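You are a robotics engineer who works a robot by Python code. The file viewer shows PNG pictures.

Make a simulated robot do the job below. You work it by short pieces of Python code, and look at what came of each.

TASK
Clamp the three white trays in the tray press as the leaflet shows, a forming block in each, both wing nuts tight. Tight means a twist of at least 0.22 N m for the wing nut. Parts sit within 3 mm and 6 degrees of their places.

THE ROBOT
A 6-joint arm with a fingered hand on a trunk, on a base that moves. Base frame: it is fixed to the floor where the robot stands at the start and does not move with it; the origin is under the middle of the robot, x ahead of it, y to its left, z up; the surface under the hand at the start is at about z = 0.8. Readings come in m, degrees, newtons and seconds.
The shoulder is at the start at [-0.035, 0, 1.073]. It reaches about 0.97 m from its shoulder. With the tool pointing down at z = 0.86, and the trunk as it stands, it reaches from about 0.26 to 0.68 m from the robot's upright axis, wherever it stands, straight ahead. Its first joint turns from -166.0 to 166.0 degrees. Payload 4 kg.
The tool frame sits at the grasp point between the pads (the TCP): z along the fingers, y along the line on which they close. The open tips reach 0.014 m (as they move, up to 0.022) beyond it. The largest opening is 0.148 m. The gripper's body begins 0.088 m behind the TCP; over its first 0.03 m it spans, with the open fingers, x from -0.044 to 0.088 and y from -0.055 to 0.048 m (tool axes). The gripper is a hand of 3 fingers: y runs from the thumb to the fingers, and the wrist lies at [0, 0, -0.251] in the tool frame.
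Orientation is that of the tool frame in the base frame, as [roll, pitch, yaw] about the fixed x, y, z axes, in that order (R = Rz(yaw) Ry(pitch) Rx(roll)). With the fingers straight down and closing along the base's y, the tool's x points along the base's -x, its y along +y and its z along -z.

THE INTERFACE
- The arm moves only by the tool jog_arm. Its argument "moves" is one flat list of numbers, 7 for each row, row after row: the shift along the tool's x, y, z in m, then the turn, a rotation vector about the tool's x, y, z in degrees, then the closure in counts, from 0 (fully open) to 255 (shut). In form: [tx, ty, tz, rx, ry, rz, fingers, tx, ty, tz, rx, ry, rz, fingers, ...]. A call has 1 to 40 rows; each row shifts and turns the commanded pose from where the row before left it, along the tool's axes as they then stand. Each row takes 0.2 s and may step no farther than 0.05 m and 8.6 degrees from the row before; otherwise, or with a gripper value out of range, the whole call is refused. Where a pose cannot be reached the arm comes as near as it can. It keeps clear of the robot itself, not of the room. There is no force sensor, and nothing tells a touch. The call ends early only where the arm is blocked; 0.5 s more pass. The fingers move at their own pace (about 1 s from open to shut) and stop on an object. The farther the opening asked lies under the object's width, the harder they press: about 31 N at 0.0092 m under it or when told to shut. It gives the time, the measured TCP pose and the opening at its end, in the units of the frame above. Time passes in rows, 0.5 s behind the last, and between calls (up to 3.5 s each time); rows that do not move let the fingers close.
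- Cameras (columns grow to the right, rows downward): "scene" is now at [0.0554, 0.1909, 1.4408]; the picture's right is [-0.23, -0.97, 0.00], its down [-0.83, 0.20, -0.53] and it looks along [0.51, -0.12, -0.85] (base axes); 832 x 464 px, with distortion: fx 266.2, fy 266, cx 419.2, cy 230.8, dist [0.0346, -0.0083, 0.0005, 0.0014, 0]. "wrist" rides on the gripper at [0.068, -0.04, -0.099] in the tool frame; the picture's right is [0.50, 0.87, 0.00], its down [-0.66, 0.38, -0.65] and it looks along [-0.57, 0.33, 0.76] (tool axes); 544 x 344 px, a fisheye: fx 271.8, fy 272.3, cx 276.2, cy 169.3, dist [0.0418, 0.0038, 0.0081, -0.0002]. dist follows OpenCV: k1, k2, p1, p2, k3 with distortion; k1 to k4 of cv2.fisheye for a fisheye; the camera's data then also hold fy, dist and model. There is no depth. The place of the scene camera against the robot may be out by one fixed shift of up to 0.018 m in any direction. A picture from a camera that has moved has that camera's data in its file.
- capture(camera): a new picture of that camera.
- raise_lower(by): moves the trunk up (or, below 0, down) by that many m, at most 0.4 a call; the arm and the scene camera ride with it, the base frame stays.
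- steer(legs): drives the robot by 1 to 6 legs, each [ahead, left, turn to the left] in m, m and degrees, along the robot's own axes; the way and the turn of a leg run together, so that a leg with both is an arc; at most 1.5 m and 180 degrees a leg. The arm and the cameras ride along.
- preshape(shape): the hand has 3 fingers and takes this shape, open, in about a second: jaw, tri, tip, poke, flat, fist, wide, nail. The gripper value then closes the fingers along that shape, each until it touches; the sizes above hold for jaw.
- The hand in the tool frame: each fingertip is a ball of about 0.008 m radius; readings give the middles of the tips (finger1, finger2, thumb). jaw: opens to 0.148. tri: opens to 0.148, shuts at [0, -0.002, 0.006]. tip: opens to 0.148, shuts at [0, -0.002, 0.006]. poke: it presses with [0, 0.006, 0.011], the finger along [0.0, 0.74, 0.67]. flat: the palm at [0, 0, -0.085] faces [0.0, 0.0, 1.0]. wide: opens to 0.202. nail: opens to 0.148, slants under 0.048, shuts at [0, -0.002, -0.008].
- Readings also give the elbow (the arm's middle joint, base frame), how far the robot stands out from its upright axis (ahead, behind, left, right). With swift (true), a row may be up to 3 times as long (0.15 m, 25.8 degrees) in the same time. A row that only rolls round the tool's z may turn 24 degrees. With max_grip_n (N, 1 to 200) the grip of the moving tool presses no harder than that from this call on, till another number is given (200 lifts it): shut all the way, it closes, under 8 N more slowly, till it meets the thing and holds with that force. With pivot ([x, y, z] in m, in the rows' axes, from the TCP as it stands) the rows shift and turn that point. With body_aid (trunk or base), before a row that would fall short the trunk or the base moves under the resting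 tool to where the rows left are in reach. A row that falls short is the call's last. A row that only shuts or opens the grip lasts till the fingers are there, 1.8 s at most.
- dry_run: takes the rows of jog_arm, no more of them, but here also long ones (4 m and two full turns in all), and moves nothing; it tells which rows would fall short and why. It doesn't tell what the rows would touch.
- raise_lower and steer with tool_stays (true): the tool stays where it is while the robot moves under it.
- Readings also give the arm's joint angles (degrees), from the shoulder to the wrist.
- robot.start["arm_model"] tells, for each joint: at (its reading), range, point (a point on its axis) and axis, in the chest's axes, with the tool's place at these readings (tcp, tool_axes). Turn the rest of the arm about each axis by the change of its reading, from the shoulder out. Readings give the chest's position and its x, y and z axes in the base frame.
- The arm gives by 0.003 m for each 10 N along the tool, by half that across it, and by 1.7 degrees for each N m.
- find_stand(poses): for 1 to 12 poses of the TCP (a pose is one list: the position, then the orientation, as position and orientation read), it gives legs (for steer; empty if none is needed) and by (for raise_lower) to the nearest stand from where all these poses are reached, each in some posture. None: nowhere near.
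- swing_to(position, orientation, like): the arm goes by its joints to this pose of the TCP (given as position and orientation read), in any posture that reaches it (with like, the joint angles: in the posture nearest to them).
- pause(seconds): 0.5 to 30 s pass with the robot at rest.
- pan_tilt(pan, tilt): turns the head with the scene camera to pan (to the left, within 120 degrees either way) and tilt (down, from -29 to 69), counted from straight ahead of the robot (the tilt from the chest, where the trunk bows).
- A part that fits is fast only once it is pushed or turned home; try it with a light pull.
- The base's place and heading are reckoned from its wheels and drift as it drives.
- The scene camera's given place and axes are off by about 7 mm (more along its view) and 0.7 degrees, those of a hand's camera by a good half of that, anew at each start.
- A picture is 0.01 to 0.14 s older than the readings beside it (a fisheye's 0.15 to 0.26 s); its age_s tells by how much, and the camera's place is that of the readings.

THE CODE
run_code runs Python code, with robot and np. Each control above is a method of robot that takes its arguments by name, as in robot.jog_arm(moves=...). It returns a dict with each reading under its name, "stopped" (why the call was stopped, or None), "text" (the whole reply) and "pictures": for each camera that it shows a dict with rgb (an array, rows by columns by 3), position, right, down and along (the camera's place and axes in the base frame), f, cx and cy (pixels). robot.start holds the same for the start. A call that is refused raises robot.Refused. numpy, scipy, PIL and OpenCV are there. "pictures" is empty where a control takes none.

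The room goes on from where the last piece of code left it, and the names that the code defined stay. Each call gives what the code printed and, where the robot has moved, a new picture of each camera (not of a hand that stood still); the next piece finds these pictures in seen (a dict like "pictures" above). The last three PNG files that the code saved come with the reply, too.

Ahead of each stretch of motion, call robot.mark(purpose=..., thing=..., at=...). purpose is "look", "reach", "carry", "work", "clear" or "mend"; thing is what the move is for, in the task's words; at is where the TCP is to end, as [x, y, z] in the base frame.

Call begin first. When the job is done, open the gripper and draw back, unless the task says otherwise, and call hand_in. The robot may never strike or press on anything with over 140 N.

Request:
begin()

```text
The code runs in /workdir/runs/start0.
clock: 0.0
position: [0.2806, 0.2015, 1.0899]
orientation: [-179.9, 0.1, 180.0]
opening: 0.1478
shape: jaw
fingertips: [[0.0702, 0.0416, 0.0062], [-0.0697, 0.0413, 0.0065], [0.0003, -0.0825, 0.0062]]
joint angles: [-37.1, -7.2, 0.0, 113.2, -6.4, 66.4, -50.8]
elbow: [0.0212, -0.0056, 1.448]
trunk travel left (down, up): [-0.225, 0.092]
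robot x, y, heading: [-0.0022, -0.0014, 0.1]
stands out: [0.364, 0.302, 0.347, 0.26]
chest position: [-0.0651, 0.0001, 1.0786]
chest axes: [[0.9857, 0.0, -0.1686], [0.0, 1.0, 0.0], [0.1686, 0.0, 0.9857]]
head pan, tilt: [-13.4, 58.1]
at 0 s; pictures: scene, wrist
```

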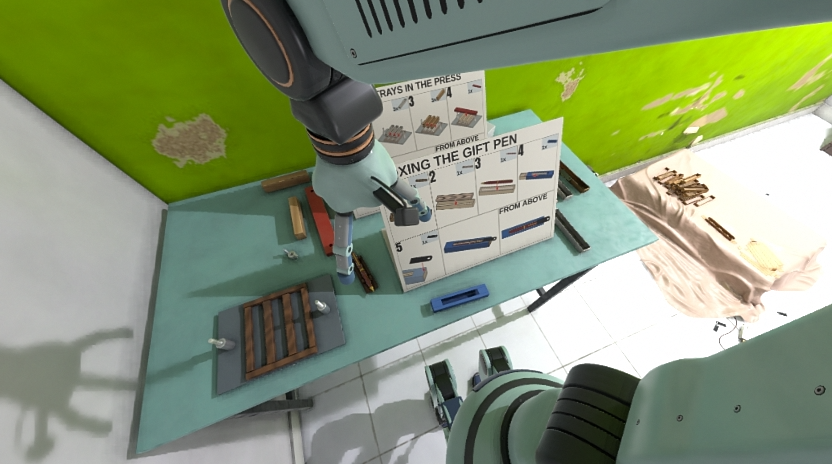

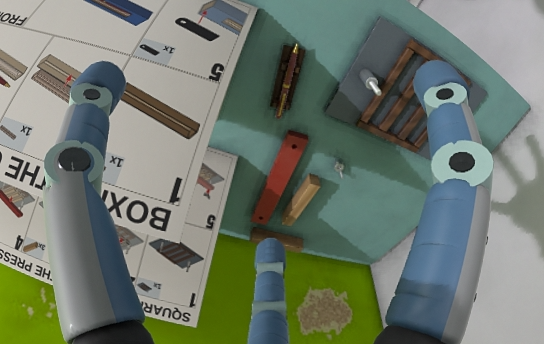

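```python
import cv2, json
from PIL import Image
print({k:v for k,v in robot.start.items() if k not in ('pictures','text')})
for c,p in robot.start['pictures'].items():
    print(c,{k:(v if k!='rgb' else v.shape) for k,v in p.items()})
def crop(p,box,s,name):
    im=Image.fromarray(p['rgb'] if isinstance(p,dict) else p).crop(box)
    im=im.resize((int(im.width*s),int(im.height*s)),Image.BICUBIC); im.save(name)
P0=robot.start['pictures']
crop(P0['scene'],(130,150,450,460),4,'a.png')
crop(P0['scene'],(350,50,600,300),5,'b.png')
crop(P0['wrist'],(0,0,544,344),2.5,'c.png')
```

```text
{'stopped': None, 'clock': 0.0, 'position': [0.2806, 0.2015, 1.0899], 'orientation': [-179.9, 0.1, 180.0], 'opening': 0.1478, 'shape': 'jaw', 'fingertips': [[0.0702, 0.0416, 0.0062], [-0.0697, 0.0413, 0.0065], [0.0003, -0.0825, 0.0062]], 'joint angles': [-37.1, -7.2, 0.0, 113.2, -6.4, 66.4, -50.8], 'elbow': [0.0212, -0.0056, 1.448], 'trunk travel left (down, up)': [-0.225, 0.092], 'robot x, y, heading': [-0.0022, -0.0014, 0.1], 'stands out': [0.364, 0.302, 0.347, 0.26], 'chest position': [-0.0651, 0.0001, 1.0786], 'chest axes': [[0.9857, 0.0, -0.1686], [0.0, 1.0, 0.0], [0.1686, 0.0, 0.9857]], 'head pan, tilt': [-13.4, 58.1], 'arm_model': {'at': [-37.08, -7.19, 0.0, 113.16, -6.37, 66.38, -50.75], 'range': [[-164.0, 164.0], [-84.0, 118.0], [0.0, 0.0], [2.0, 147.0], [-164.0, 164.0], [-115.0, 115.0], [-172.0, 172.0]], 'point': [[0.03, 0.0, -0.1675], [0.03, 0.0, 0.0], [0.0188, -0.0085, 0.1114], [0.0227, -0.0055, 0.3762], [0.1159, 0.0649, 0.3823], [0.2961, 0.2011, 0.3176], [0.3079, 0.2011, 0.2487]], 'axis': [[0.0, 0.0, -1.0], [-0.6029, 0.7978, 0.0], [0.0, 0.0, 0.0], [-0.6029, 0.7978, 0.0], [0.767, 0.5796, -0.2752], [-0.6236, 0.7744, -0.1067], [0.1687, 0.0, -0.9857]], 'slides': [False, False, False,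 False, False, False, False], 'tcp': [0.3384, 0.2011, 0.0706], 'tool_axes': [[-0.9857, 0.0, -0.1687], [0.0, 1.0, 0.0], [0.1687, 0.0, -0.9857]]}}
scene {'position': array([0.0554, 0.1909, 1.4408]), 'right': array([-0.2319, -0.9727,  0.    ]), 'down': array([-0.8254,  0.1968, -0.5292]), 'along': array([ 0.5147, -0.1227, -0.8485]), 'f': 266.2, 'cx': 419.2, 'cy': 230.8, 'fy': 266.0, 'dist': array([ 0.0346, -0.0083,  0.0005,  0.0014,  0.    ]), 'model': 'radial', 'age_s': 0.033, 'rgb': (464, 832, 3)}
wrist {'position': array([0.21  , 0.1623, 1.1894]), 'right': array([-0.5018,  0.865 , -0.001 ]), 'down': array([0.6531, 0.3796, 0.6552]), 'along': array([ 0.5671,  0.3281, -0.7555]), 'f': 271.8, 'cx': 276.2, 'cy': 169.3, 'fy': 272.3, 'dist': array([ 0.0418,  0.0038,  0.0081, -0.0002]), 'model': 'fisheye', 'age_s': 0.193, 'rgb': (344, 544, 3)}
at 0 s; pictures: a.png, b.png, c.png
```

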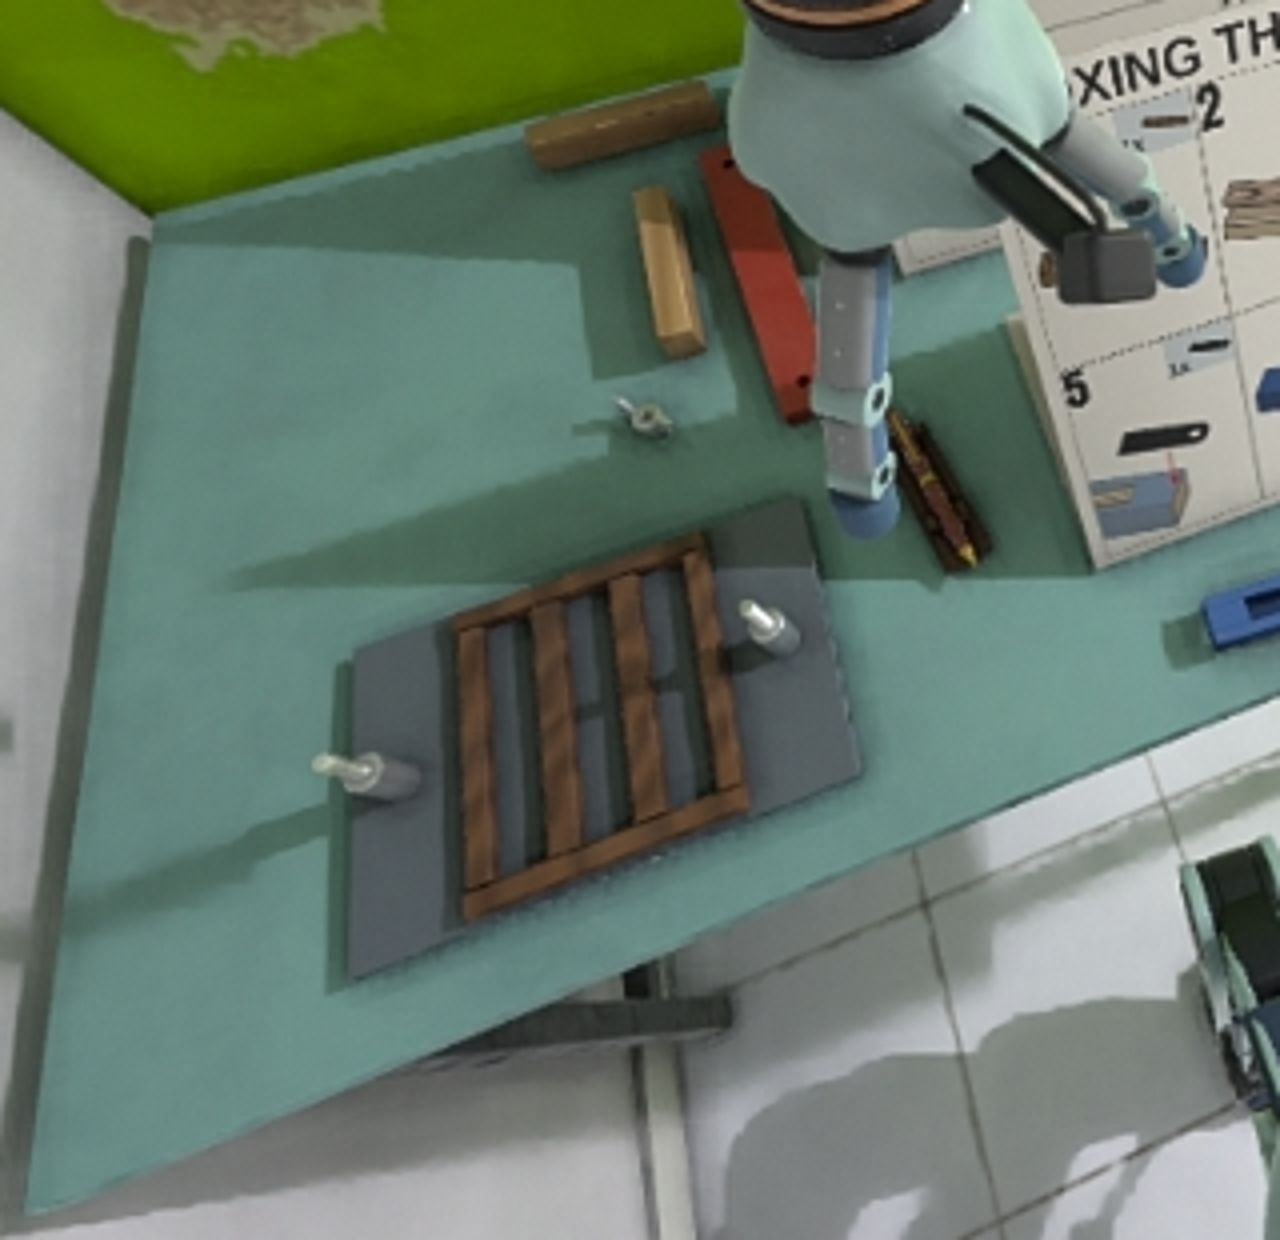

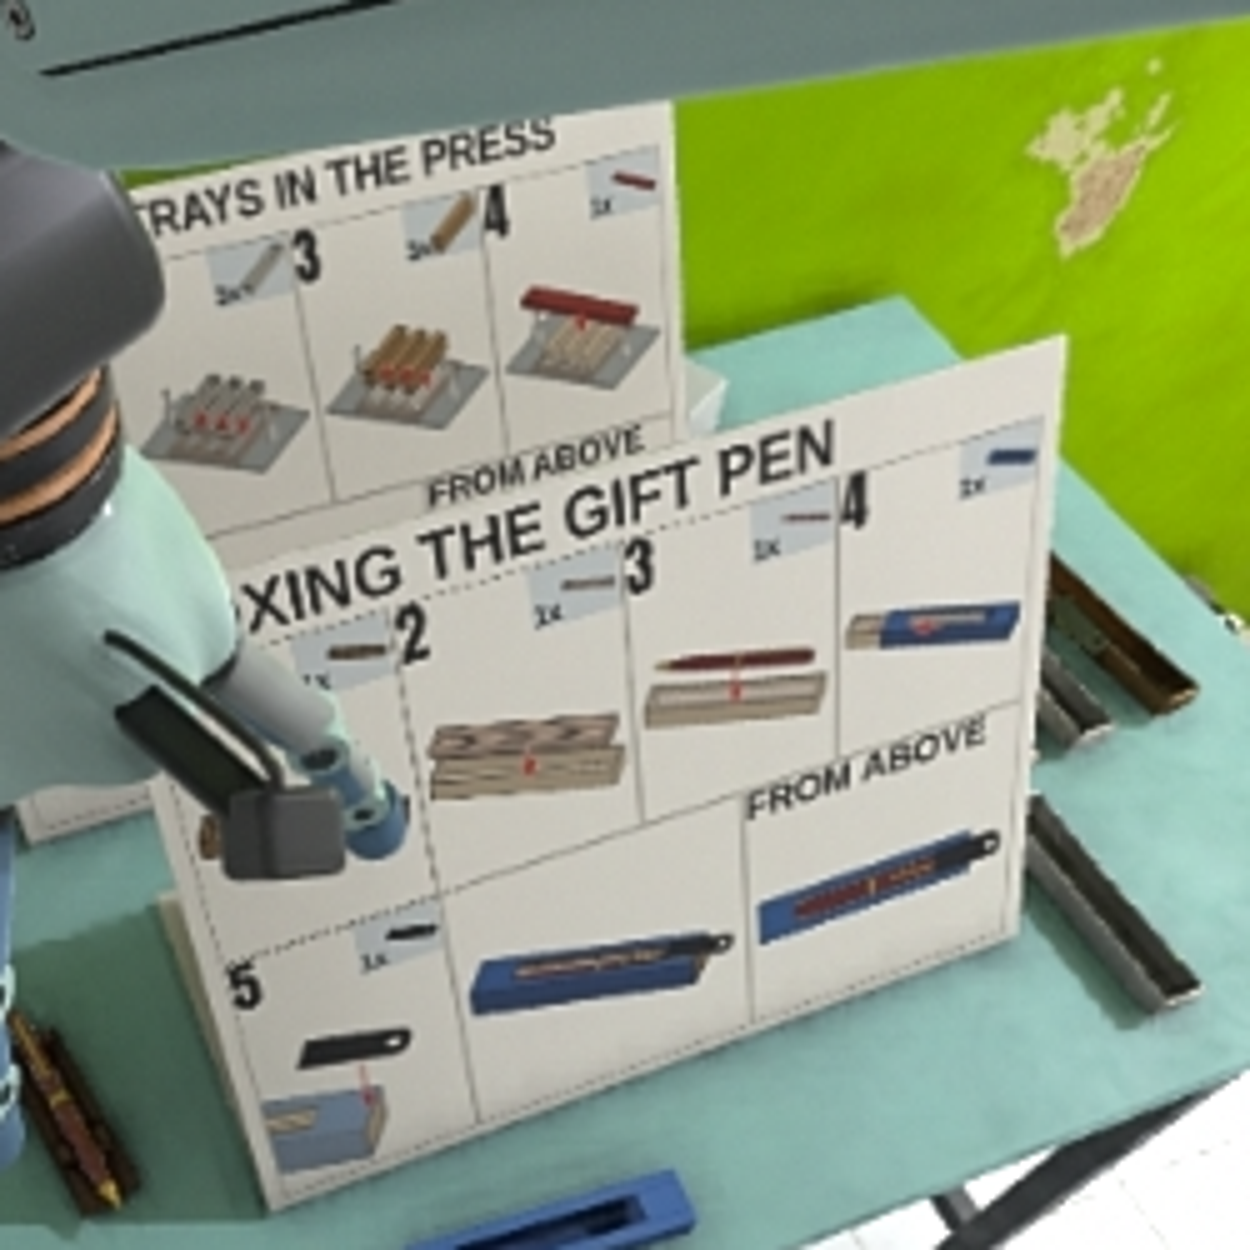

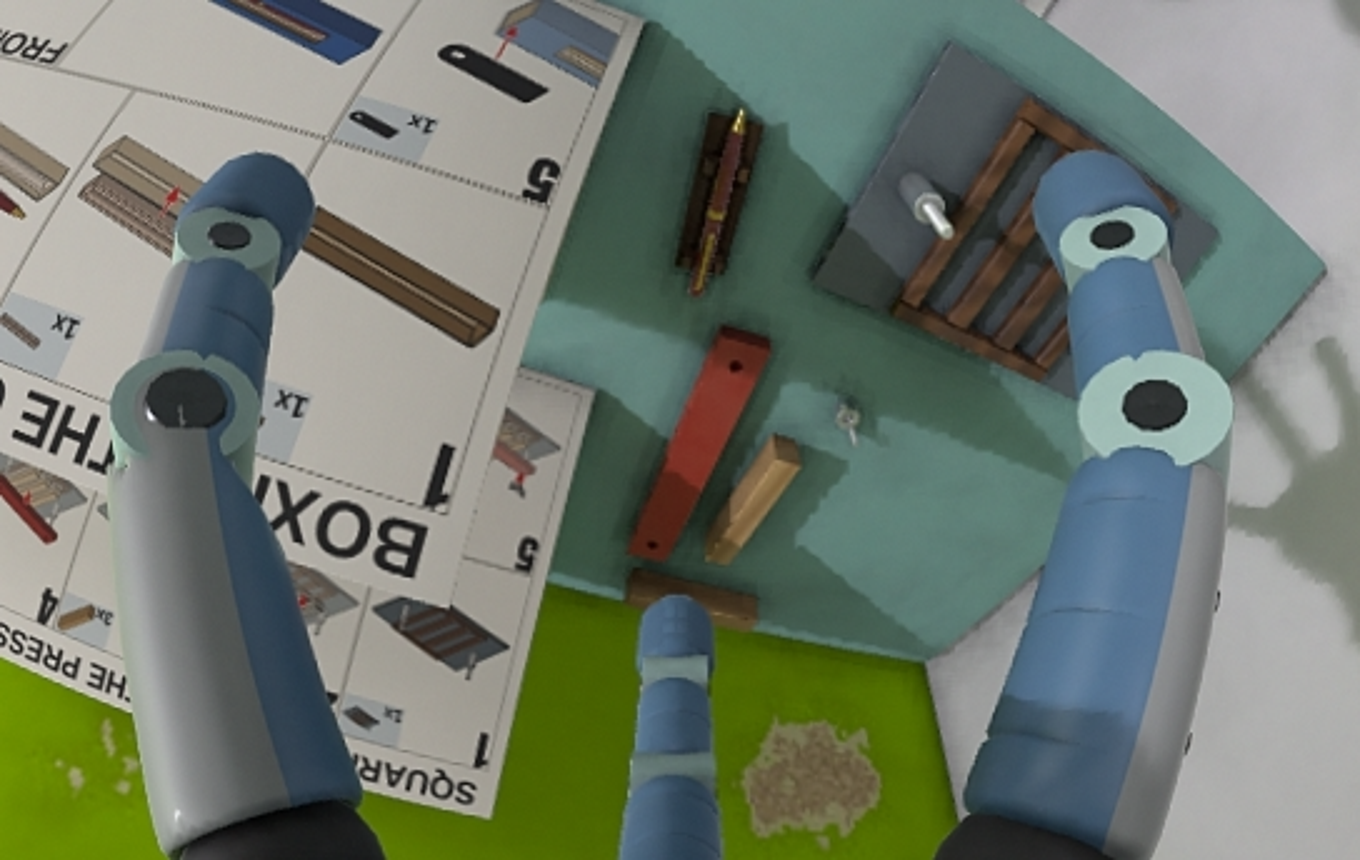

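```python
from scipy.spatial.transform import Rotation as Rot
def K(p): return np.array([[p['f'],0,p['cx']],[0,p.get('fy',p['f']),p['cy']],[0,0,1.]])
def RC(p): return np.array([p['right'],p['down'],p['along']]).T
def ray(p,uv):
    uv=np.array(uv,float).reshape(-1,1,2)
    if p['model']=='fisheye': n=cv2.fisheye.undistortPoints(uv,K(p),np.array(p['dist'],float).reshape(4,1))
    else: n=cv2.undistortPoints(uv,K(p),np.array(p['dist'],float))
    n=n.reshape(-1,2); d=np.c_[n,np.ones(len(n))]@RC(p).T
    return d/np.linalg.norm(d,axis=1)[:,None]
def onz(p,uv,z):
    d=ray(p,uv); o=np.array(p['position']); t=(z-o[2])/d[:,2]
    return np.squeeze(o+d*t[:,None])
def proj(p,X):
    X=np.array(X,float).reshape(-1,3); Xc=(X-np.array(p['position']))@RC(p)
    if p['model']=='fisheye':
        r=np.hypot(Xc[:,0],Xc[:,1]); th=np.arctan2(r,Xc[:,2]); k=p['dist']
        td=th*(1+k[0]*th**2+k[1]*th**4+k[2]*th**6+k[3]*th**8)
        s=td/np.maximum(r,1e-12)
        return np.squeeze(np.c_[p['f']*Xc[:,0]*s+p['cx'],p['fy']*Xc[:,1]*s+p['cy']])
    uv,_=cv2.projectPoints(Xc,np.zeros(3),np.zeros(3),K(p),np.array(p['dist'],float))
    return np.squeeze(uv)
def tri(obs):
    A=np.zeros((3,3));b=np.zeros(3);L=[]
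    for p,uv in obs:
        d=ray(p,uv)[0];o=np.array(p['position']);M=np.eye(3)-np.outer(d,d);A+=M;b+=M@o;L.append((M,o))
    X=np.linalg.solve(A,b)
    return X,[round(float(np.linalg.norm(M@(X-o))),4) for M,o in L]
np.set_printoptions(precision=4,suppress=True)
S=P0['scene'];W=P0['wrist']
def A(x,y): return (130+x/4-0.375,150+y/4-.375)
def C(x,y): return (x/2.5-.3,y/2.5-.3)
print('stud R top',tri([(S,A(750,610)),(W,C(945,232))]))
print('plate corner FR',tri([(S,A(802,500)),(W,C(815,277))]))
print('plate corner NR',tri([(S,A(860,770)),(W,C(950,42))]))
print('nut',tri([(S,A(650,418)),(W,C(848,413))]))
print('bar hole near',tri([(S,A(803,381)),(W,C(735,366))]))
print('bar hole far',tri([(S,A(729,163)),(W,C(652,545))]))
print('table corner far left',tri([(S,A(155,217)),(W,C(925,660))]))
print('table corner near left',tri([(S,A(27,1215)),(W,C(1325,268))]))
for n,uv in dict(tabNL=(137,454),tabFL=(168,204),tabNR=(658,240),tabFR=(530,110),leafBL=(404,292),leafBR=(553,237),leaf2BL=(356,218),tray1a=(558,212),tray1b=(586,250),tray2=(567,197),tray3=(586,190),blue=(459,298)).items(): print(n,onz(S,uv,0.8))
```

```text
stud R top (array([0.2754, 0.3637, 0.8558]), [0.0074, 0.0074])
plate corner FR (array([0.3648, 0.3487, 0.7889]), [0.0091, 0.0091])
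plate corner NR (array([0.1896, 0.3183, 0.8123]), [0.0089, 0.0089])
nut (array([0.4622, 0.4564, 0.7663]), [0.0087, 0.0087])
bar hole near (array([0.477 , 0.3548, 0.7522]), [0.0079, 0.0079])
bar hole far (array([0.7357, 0.4143, 0.7233]), [0.0033, 0.0033])
table corner far left (array([0.7607, 0.8528, 0.7434]), [0.0041, 0.0041])
table corner near left (array([0.0956, 0.7214, 0.7839]), [0.005, 0.005])
tabNL [0.0972 0.7112 0.8   ]
tabFL [0.7083 0.801  0.8   ]
tabNR [ 0.2657 -0.5246  0.8   ]
tabFR [ 0.8838 -0.4493  0.8   ]
leafBL [0.279  0.1764 0.8   ]
leafBR [ 0.3386 -0.2574  0.8   ]
leaf2BL [0.5299 0.2676 0.8   ]
tray1a [ 0.4131 -0.3131  0.8   ]
tray1b [ 0.2817 -0.3221  0.8   ]
tray2 [ 0.458  -0.3671  0.8   ]
tray3 [ 0.4695 -0.437   0.8   ]
blue [0.2332 0.0486 0.8   ]
at 0 s; pictures: none, as the robot has not moved
```

```python
robot.mark(purpose='look',thing='white trays and leaflet',at=[0.2806,0.2015,1.0899])
r=robot.pan_tilt(pan=-42,tilt=45)
print(r['text'])
S1=r['pictures'].get('scene') or robot.capture(camera='scene')['pictures']['scene']
print({k:v for k,v in S1.items() if k!='rgb'})
crop(S1,(230,80,600,400),3.5,'a.png')
```

```text
clock: 1.3
position: [0.2806, 0.2015, 1.0899]
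orientation: [-179.9, 0.1, 180.0]
opening: 0.1478
shape: jaw
fingertips: [[0.0702, 0.0416, 0.0062], [-0.0697, 0.0413, 0.0065], [0.0003, -0.0825, 0.0062]]
joint angles: [-37.1, -7.2, 0.0, 113.2, -6.4, 66.4, -50.8]
elbow: [0.0212, -0.0056, 1.448]
trunk travel left (down, up): [-0.225, 0.092]
robot x, y, heading: [-0.0022, -0.0014, 0.1]
stands out: [0.364, 0.302, 0.359, 0.26]
chest position: [-0.0651, 0.0001, 1.0786]
chest axes: [[0.9857, 0.0, -0.1686], [0.0, 1.0, 0.0], [0.1686, 0.0, 0.9857]]
head pan, tilt: [-42.0, 45.1]
{'position': array([0.0491, 0.1433, 1.4616]), 'right': array([-0.669 , -0.7433,  0.    ]), 'down': array([-0.5261,  0.4735, -0.7064]), 'along': array([ 0.525 , -0.4725, -0.7079]), 'f': 266.2, 'cx': 419.2, 'cy': 230.8, 'fy': 266.0, 'dist': array([ 0.0346, -0.0083,  0.0005,  0.0014,  0.    ]), 'model': 'radial', 'age_s': 0.028}
at 1 s; pictures: scene, wrist, a.png
```

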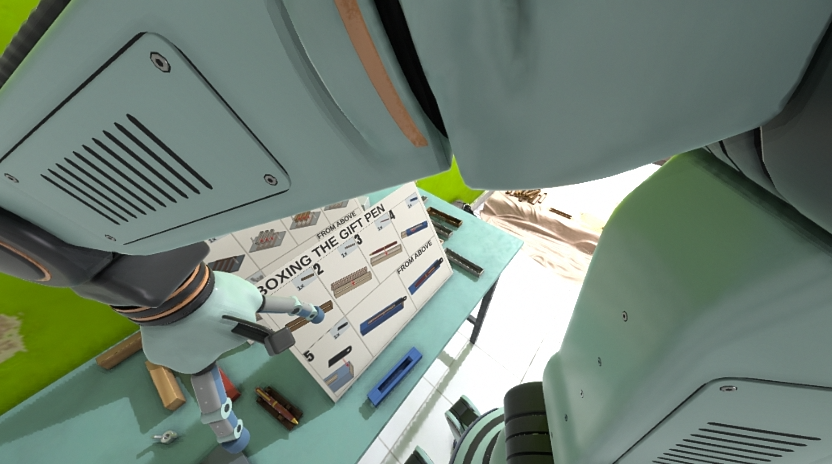

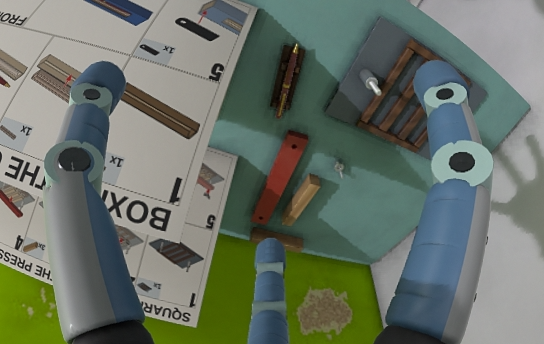

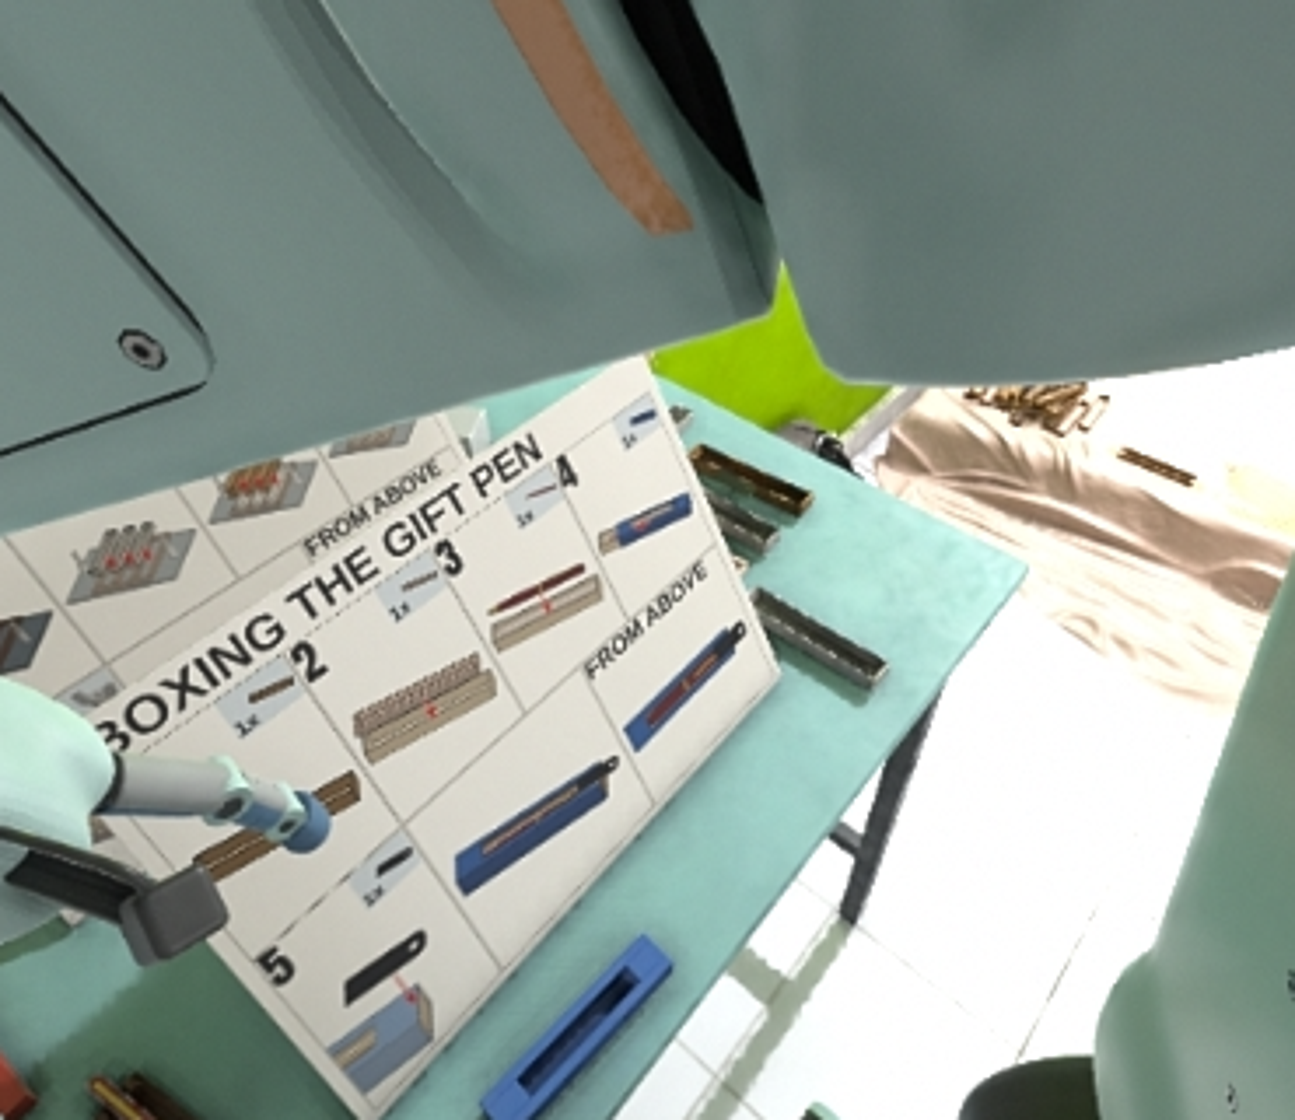

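```python
from scipy.optimize import least_squares
def B(x,y): return (350+x/5-.4,50+y/5-.4)
for zt in (0.78,0.8):
    BL=onz(S,B(270,1210),zt);BR=onz(S,B(1018,940),zt)
    BLw=onz(W,C(645,20),zt)
    e=(BR-BL)/np.linalg.norm(BR-BL); n=np.cross(e,[0,0,1]); n*=np.sign(n[0])
    def f(q):
        u=n*q[0]+np.array([0,0,q[1]])
        return np.r_[proj(S,BR+u)-B(1065,337),proj(W,BLw+u)-C(455,607)]
    s=least_squares(f,[0.05,0.3]);print(zt,BL,BLw,BR,s.x,s.fun)
    BL2=onz(S,B(30,842),zt);BL2w=onz(W,C(597,390),zt);print('leaf2',BL2,BL2w, proj(W,BL2w+n*s.x[0]+[0,0,s.x[1]]),C(492,818), proj(S,BL2+(BR-BL)+n*s.x[0]+[0,0,s.x[1]]),B(672,100))
am=robot.start['arm_model']
print(robot.start['text'])
import inspect
print([m for m in dir(robot) if not m.startswith('_')])
```

```text
0.78 [0.2872 0.1767 0.78  ] [0.2693 0.166  0.78  ] [ 0.3455 -0.271   0.78  ] [0.1627 0.2765] [-0.2094  1.0129 -3.2009 -0.3733]
leaf2 [0.5449 0.2712 0.78  ] [0.5239 0.2601 0.78  ] [197.0977 326.1739] (196.5, 326.9) [482.7994  65.4455] (484.0, 69.6)
0.8 [0.2802 0.1771 0.8   ] [0.2664 0.1658 0.8   ] [ 0.3367 -0.257   0.8   ] [0.1551 0.2638] [-0.3929  3.4634 -3.4613  0.6219]
leaf2 [0.5301 0.2688 0.8   ] [0.5085 0.2553 0.8   ] [196.9912 326.6912] (196.5, 326.9) [482.9189  67.688 ] (484.0, 69.6)
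clock: 0.0
position: [0.2806, 0.2015, 1.0899]
orientation: [-179.9, 0.1, 180.0]
opening: 0.1478
shape: jaw
fingertips: [[0.0702, 0.0416, 0.0062], [-0.0697, 0.0413, 0.0065], [0.0003, -0.0825, 0.0062]]
joint angles: [-37.1, -7.2, 0.0, 113.2, -6.4, 66.4, -50.8]
elbow: [0.0212, -0.0056, 1.448]
trunk travel left (down, up): [-0.225, 0.092]
robot x, y, heading: [-0.0022, -0.0014, 0.1]
stands out: [0.364, 0.302, 0.347, 0.26]
chest position: [-0.0651, 0.0001, 1.0786]
chest axes: [[0.9857, 0.0, -0.1686], [0.0, 1.0, 0.0], [0.1686, 0.0, 0.9857]]
head pan, tilt: [-13.4, 58.1]
['Refused', 'start']
at 1 s; pictures: none, as the robot has not moved
```

```python
from scipy.spatial.transform import Slerp
def Rrpy(o): return Rot.from_euler('xyz',o,degrees=True)
def Rdown(yaw): return Rot.from_euler('xyz',[180,0,yaw],degrees=True)
ST=dict(p=np.array(robot.start['position']),R=Rdown(180),g=0,last=robot.start)
LOG=[];PICS={}
def mkrows(poses,p0=None,R0=None):
    p=ST['p'].copy() if p0 is None else np.array(p0);R=ST['R'] if R0 is None else R0;rows=[]
    for q,Q,g in poses:
        t=R.inv().apply(np.array(q)-p);rv=(R.inv()*Q).as_rotvec(degrees=True)
        rows.append([*map(float,t),*map(float,rv),float(g)]);p=np.array(q);R=Q
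    return rows
def plan(wps,v=0.04,w=7.5,blend=0.04,ease=True,p0=None,R0=None,g0=None):
    """wps: list of (pos,Rot|None,g|None). returns sampled poses on a blended path"""
    Ps=[ST['p'].copy() if p0 is None else np.array(p0,float)];Rs=[ST['R'] if R0 is None else R0];Gs=[ST['g'] if g0 is None else g0]
    for q,Q,g in wps:
        Ps.append(np.array(q,float));Rs.append(Rs[-1] if Q is None else Q);Gs.append(Gs[-1] if g is None else g)
    Ps=np.array(Ps);n=len(Ps)-1
    c=[max(np.linalg.norm(Ps[i+1]-Ps[i])/v,np.degrees((Rs[i].inv()*Rs[i+1]).magnitude())/w,1e-3) for i in range(n)]
    T=np.r_[0,np.cumsum(c)];sl=Slerp(T,Rot.concatenate(Rs))
    def pos(t):
        for i in range(1,n):
            la=np.linalg.norm(Ps[i]-Ps[i-1]);lb=np.linalg.norm(Ps[i+1]-Ps[i])
            if la<1e-6 or lb<1e-6: continue
            fa=min(blend/la,0.45);fb=min(blend/lb,0.45);ta=T[i]-fa*c[i-1];tb=T[i]+fb*c[i]
            if ta<t<tb:
                u=(t-ta)/(tb-ta);a=Ps[i]+(Ps[i-1]-Ps[i])*fa;b=Ps[i]+(Ps[i+1]-Ps[i])*fb
                return (1-u)**2*a+2*u*(1-u)*Ps[i]+u*u*b
        return np.array([np.interp(t,T,Ps[:,k]) for k in range(3)])
    tot=T[-1]
    if ease and tot>1.5:
        N=int(np.ceil(tot+1.0));wt=np.ones(N);wt[0]=wt[-1]=0.5
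    else:
        N=max(1,int(np.ceil(tot)));wt=np.ones(N)
    ts=np.minimum(np.cumsum(wt)/wt.sum()*tot,tot)
    return [(pos(t),sl(t),float(np.interp(t,T,Gs))) for t in ts]
def brief(r):
    print('t',r['clock'],'stop',r['stopped'],'pos',r['position'],'ori',r['orientation'],'open',r['opening'],'q',r['joint angles'])
    e=np.array(r['position'])-ST['p'];er=(Rrpy(r['orientation'])*ST['R'].inv()).as_rotvec(degrees=True)
    print('   err mm',np.round(e*1000,1),'deg',np.round(er,1),'tips',r['fingertips'],'base',r['robot x, y, heading'],'chest',r['chest position'])
def run(poses,tag=None,**kw):
    rows=mkrows(poses);r=None
    for i in range(0,len(rows),40):
        r=robot.jog_arm(moves=[x for row in rows[i:i+40] for x in row],**kw)
        k=min(i+40,len(rows))-1
        ST['p']=np.array(poses[k][0],float);ST['R']=poses[k][1];ST['g']=poses[k][2];ST['last']=r
        if r['stopped']: print('STOPPED',r['text']);break
    brief(r);LOG.append((tag,r))
    return r
def dry(poses):
    rows=mkrows(poses);r=robot.dry_run(moves=[x for row in rows[:40] for x in row]);print(len(rows),r['text']);return r
def snap(tag,cams=('wrist','scene')):
    out={}
    for c in cams:
        r=robot.capture(camera=c);p=r['pictures'][c];p['tcp']=np.array(ST['last']['position']);p['ori']=np.array(ST['last']['orientation']);p['tips']=ST['last']['fingertips'];out[c]=p;PICS[tag+'_'+c[0]]=p
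    return out
pl=plan([((0.36,0.16,1.14),Rdown(170),None),((0.51,0.04,1.14),Rdown(145),None)])
dry(pl)
```

```text
9 every row is in reach
fingertips at the last pose, as now bent (base frame): [[0.476, 0.114, 1.134], [0.592, 0.033, 1.134], [0.464, -0.027, 1.134]]
at 1 s; pictures: scene, wrist
```

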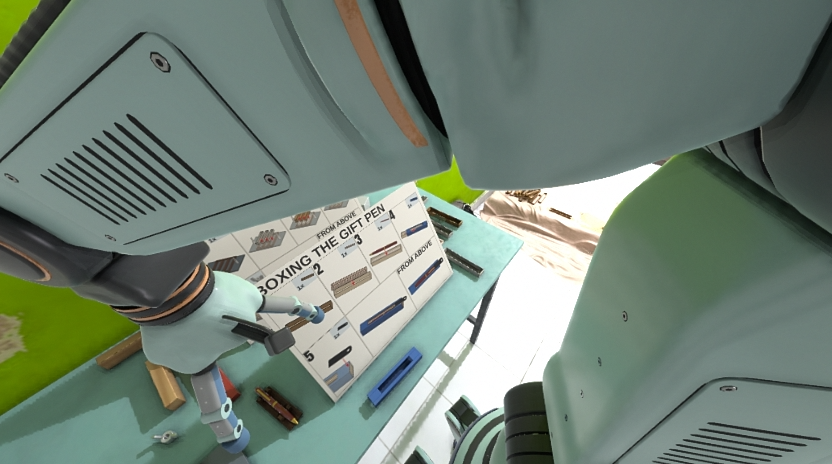

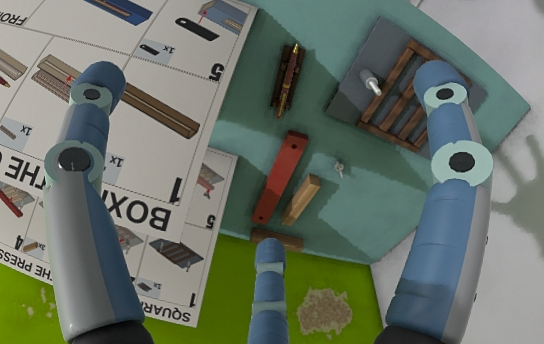

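```python
PICS['0_s']=S;PICS['0_w']=W;PICS['1_s']=S1
robot.mark(purpose='look',thing='leaflet',at=[0.51,0.04,1.14])
r=run(pl,'look1');print(r['pictures'].keys())
o=snap('2')
im=Image.fromarray(o['wrist']['rgb']).rotate(180);im.resize((544*3,344*3),Image.BICUBIC).save('a.png')
```

```text
t 3.5 stop None pos [0.5097, 0.0399, 1.1399] ori [-180.0, -0.2, 145.1] open 0.1478 q [-4.7, 16.4, 0.0, 70.6, -0.8, 83.4, -50.4]
   err mm [-0.3 -0.1 -0.1] deg [0.1 0.2 0.1] tips [[0.0702, 0.0416, 0.0062], [-0.0697, 0.0413, 0.0065], [0.0003, -0.0825, 0.0062]] base [-0.0022, -0.0014, 0.1] chest [-0.065, 0.0001, 1.0786]
dict_keys([])
at 4 s; pictures: scene, wrist, a.png
```

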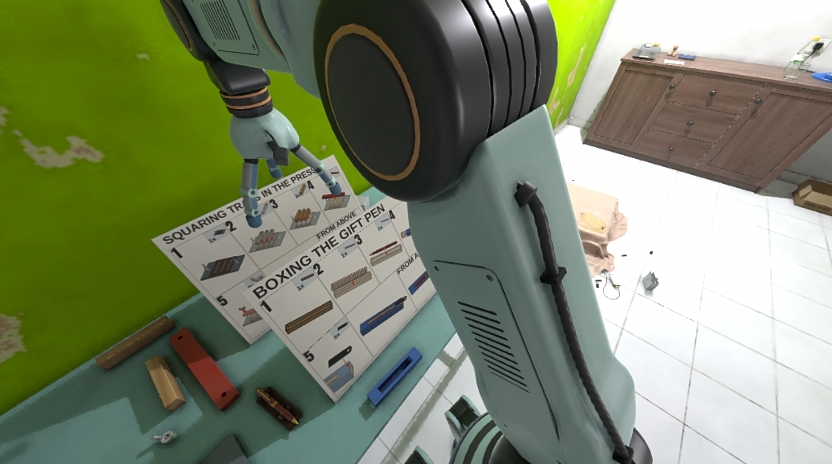

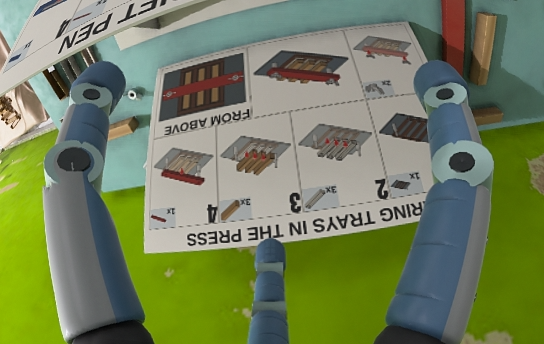

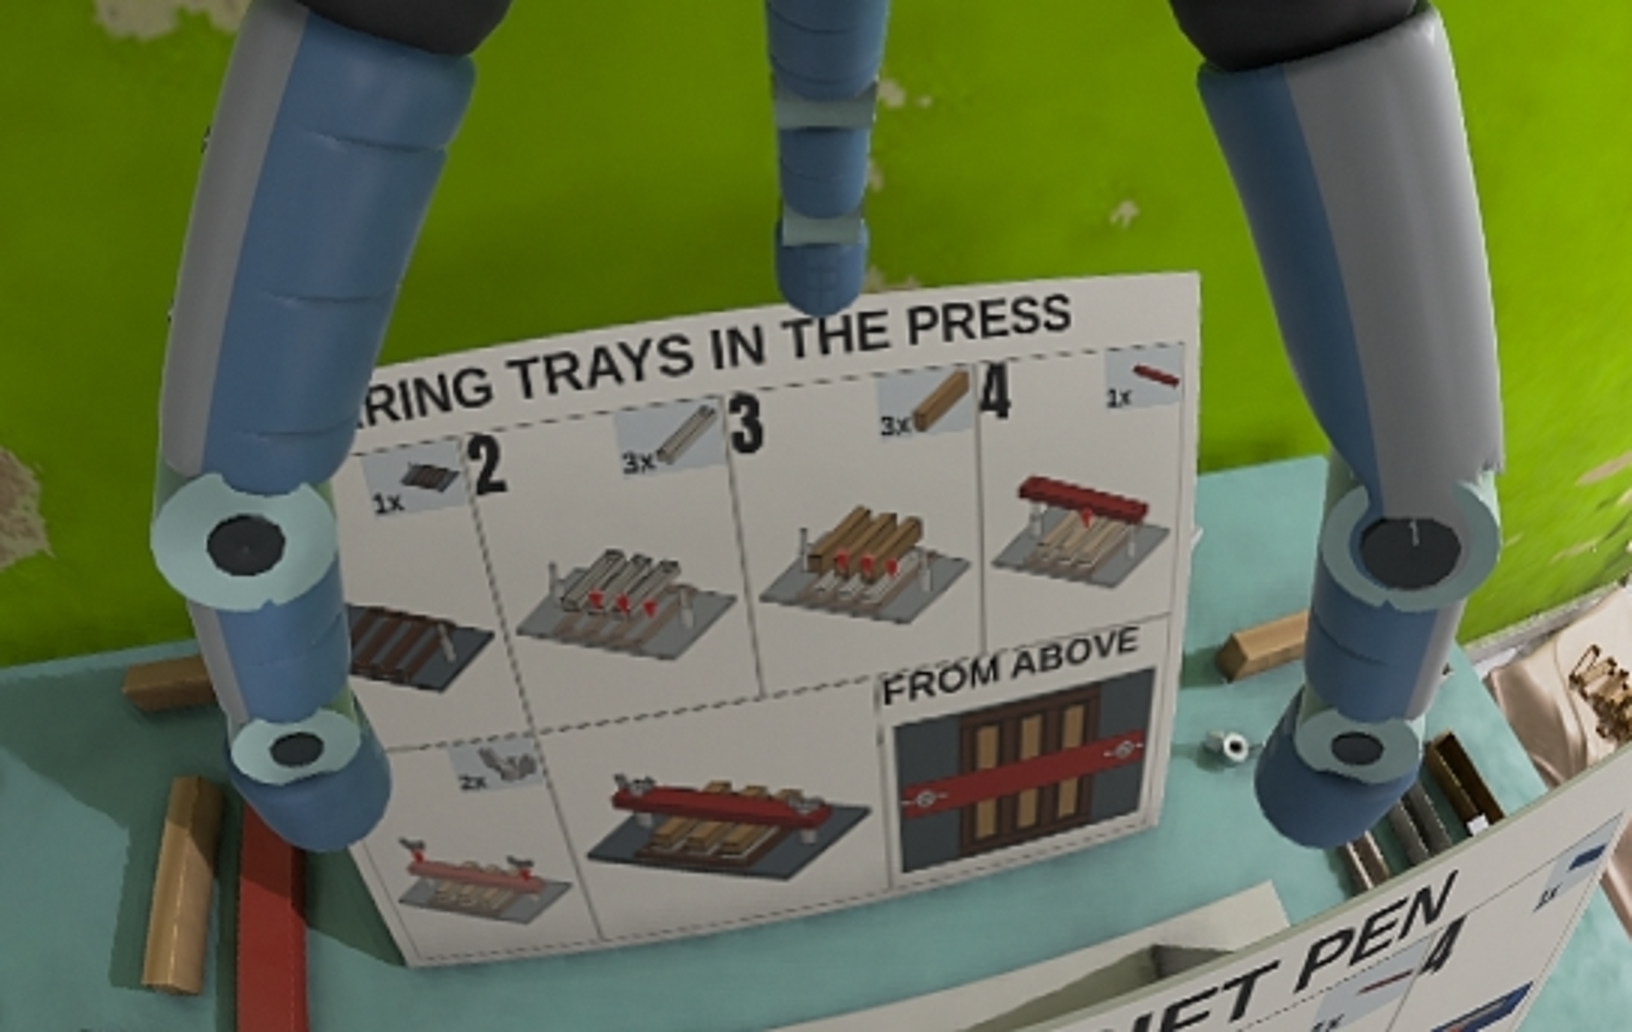

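```python
w=PICS['2_w'];im=Image.fromarray(w['rgb']).rotate(180)
im.crop((160,115,410,225)).resize((1500,660),Image.LANCZOS).save('a.png')
im.crop((115,205,400,325)).resize((1596,672),Image.LANCZOS).save('b.png')
im.crop((380,150,544,320)).resize((984,1020),Image.LANCZOS).save('c.png')
def R180(x,y,s=3): return (543-(x/s-(0.5-0.5/s)),343-(y/s-(0.5-0.5/s)))
for n,uv in dict(nut2=(1233,747),block3a=(1235,660),tray3a=(1345,850),tray2a=(1408,790),brown=(1440,740),leaf2TR=(1197,272),leaf2BR=(1158,823),leaf2BL=(410,965),stand=(1270,880),b1n=(170,985),b1f=(200,785),b2=(135,690),tabFR=(1322,455)).items(): print(n,onz(w,R180(*uv),0.79))
```

```text
nut2 [ 0.6012 -0.2458  0.79  ]
block3a [ 0.6638 -0.2732  0.79  ]
tray3a [ 0.5179 -0.3     0.79  ]
tray2a [ 0.5452 -0.3692  0.79  ]
brown [ 0.5739 -0.4178  0.79  ]
leaf2TR [ 1.1476 -0.4656  0.79  ]
leaf2BR [ 0.5613 -0.1776  0.79  ]
leaf2BL [0.5112 0.255  0.79  ]
stand [ 0.5119 -0.2394  0.79  ]
b1n [0.4844 0.4167 0.79  ]
b1f [0.6175 0.4308 0.79  ]
b2 [0.6907 0.5222 0.79  ]
tabFR [ 0.8529 -0.4593  0.79  ]
at 4 s; pictures: a.png, b.png, c.png
```

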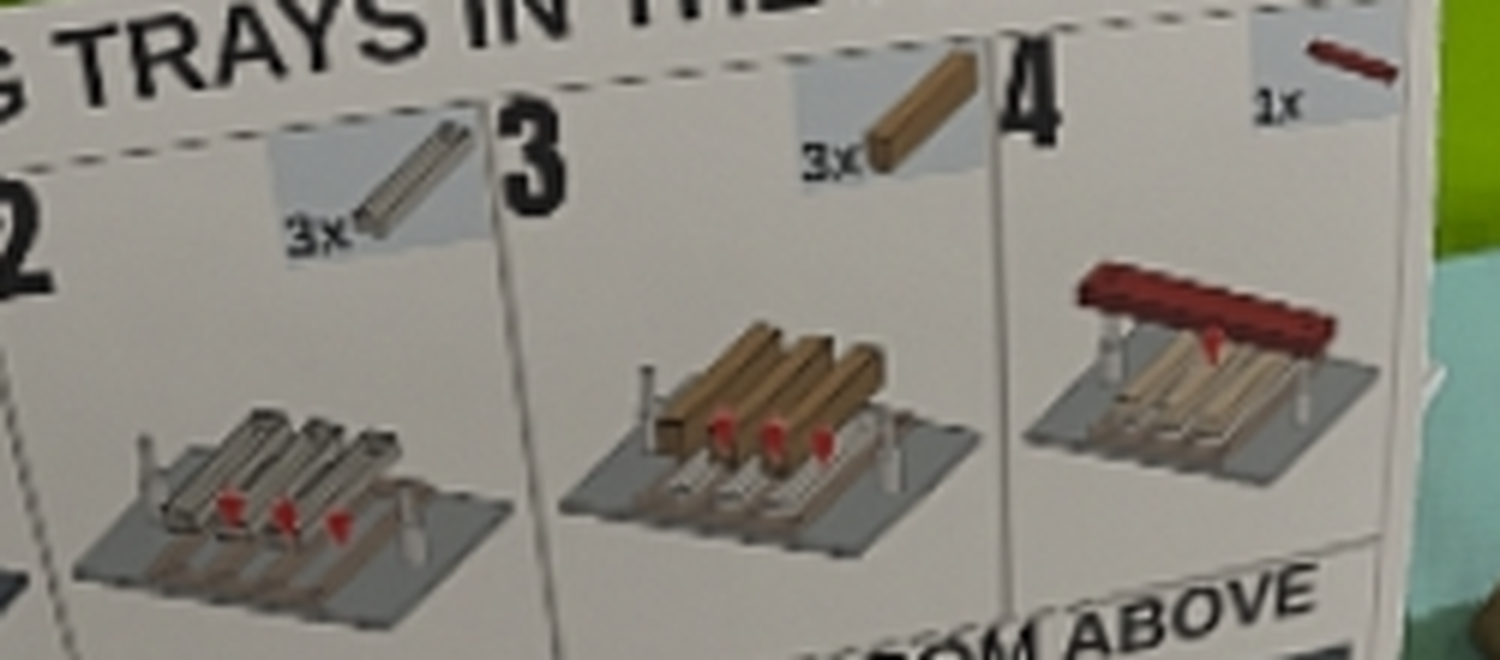

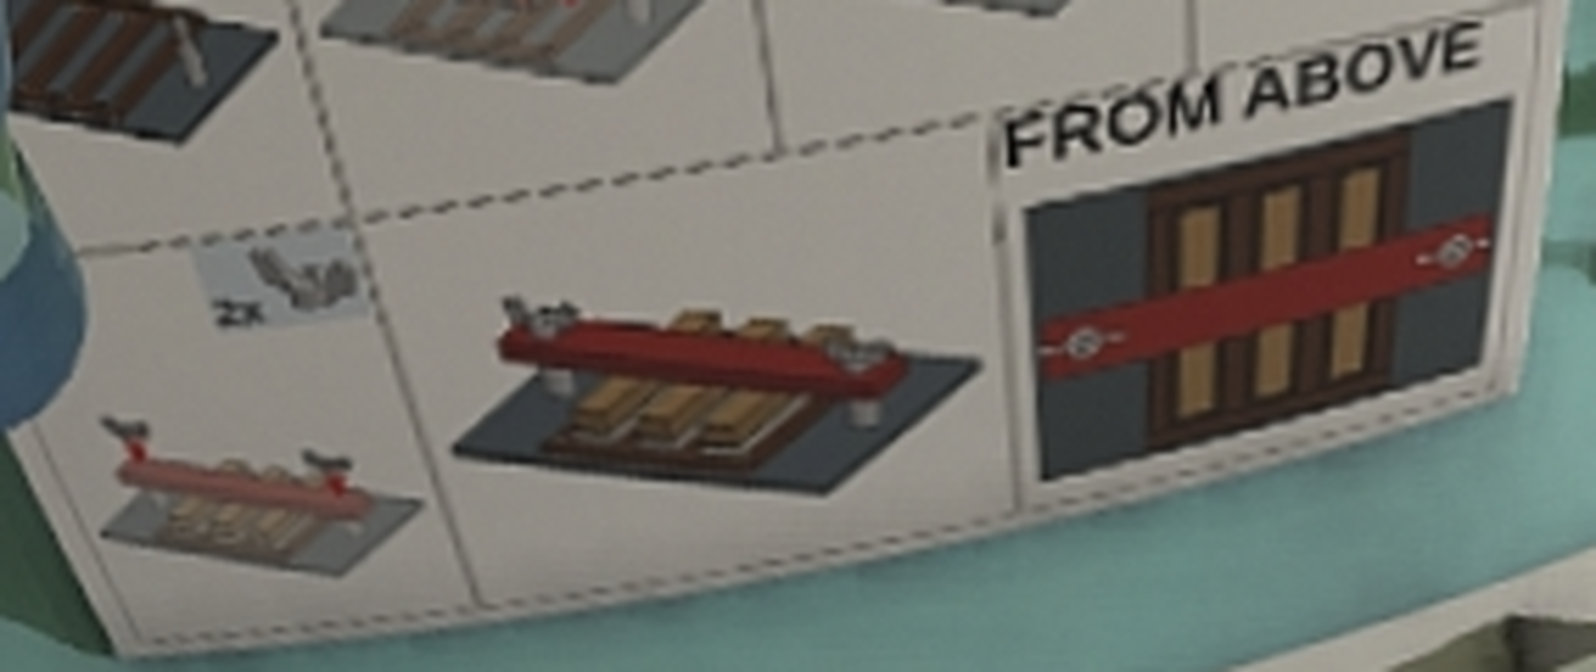

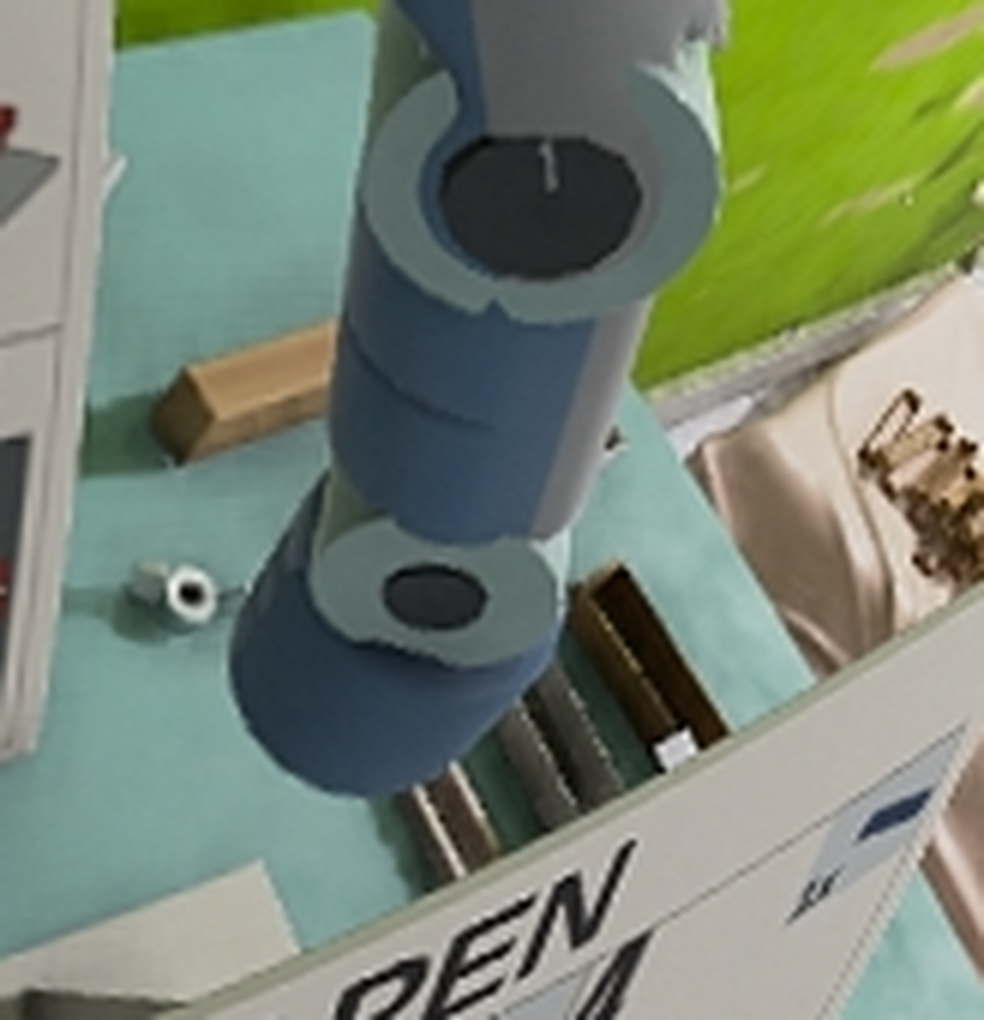

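```python
robot.mark(purpose='reach',thing='white tray',at=[0.33,-0.36,1.05])
pl=plan([((0.40,-0.22,1.14),Rdown(155),None),((0.33,-0.36,1.05),Rdown(160),None)],blend=0.08)
r=run(pl,'toTray1')
robot.pan_tilt(pan=25,tilt=60)
o=snap('3')
im=Image.fromarray(o['wrist']['rgb']).rotate(180);im.resize((544*3,344*3),Image.BICUBIC).save('a.png')
```

```text
t 6.6 stop None pos [0.3299, -0.3604, 1.0501] ori [-179.9, 0.0, 159.9] open 0.1478 q [48.3, 16.1, 0.0, 90.6, 7.8, 66.9, -120.9]
   err mm [-0.1 -0.4  0.1] deg [-0.1  0.  -0.1] tips [[0.0702, 0.0416, 0.0062], [-0.0697, 0.0413, 0.0065], [0.0003, -0.0825, 0.0062]] base [-0.0022, -0.0014, 0.1] chest [-0.0651, 0.0002, 1.0786]
at 8 s; pictures: scene, wrist, a.png
```

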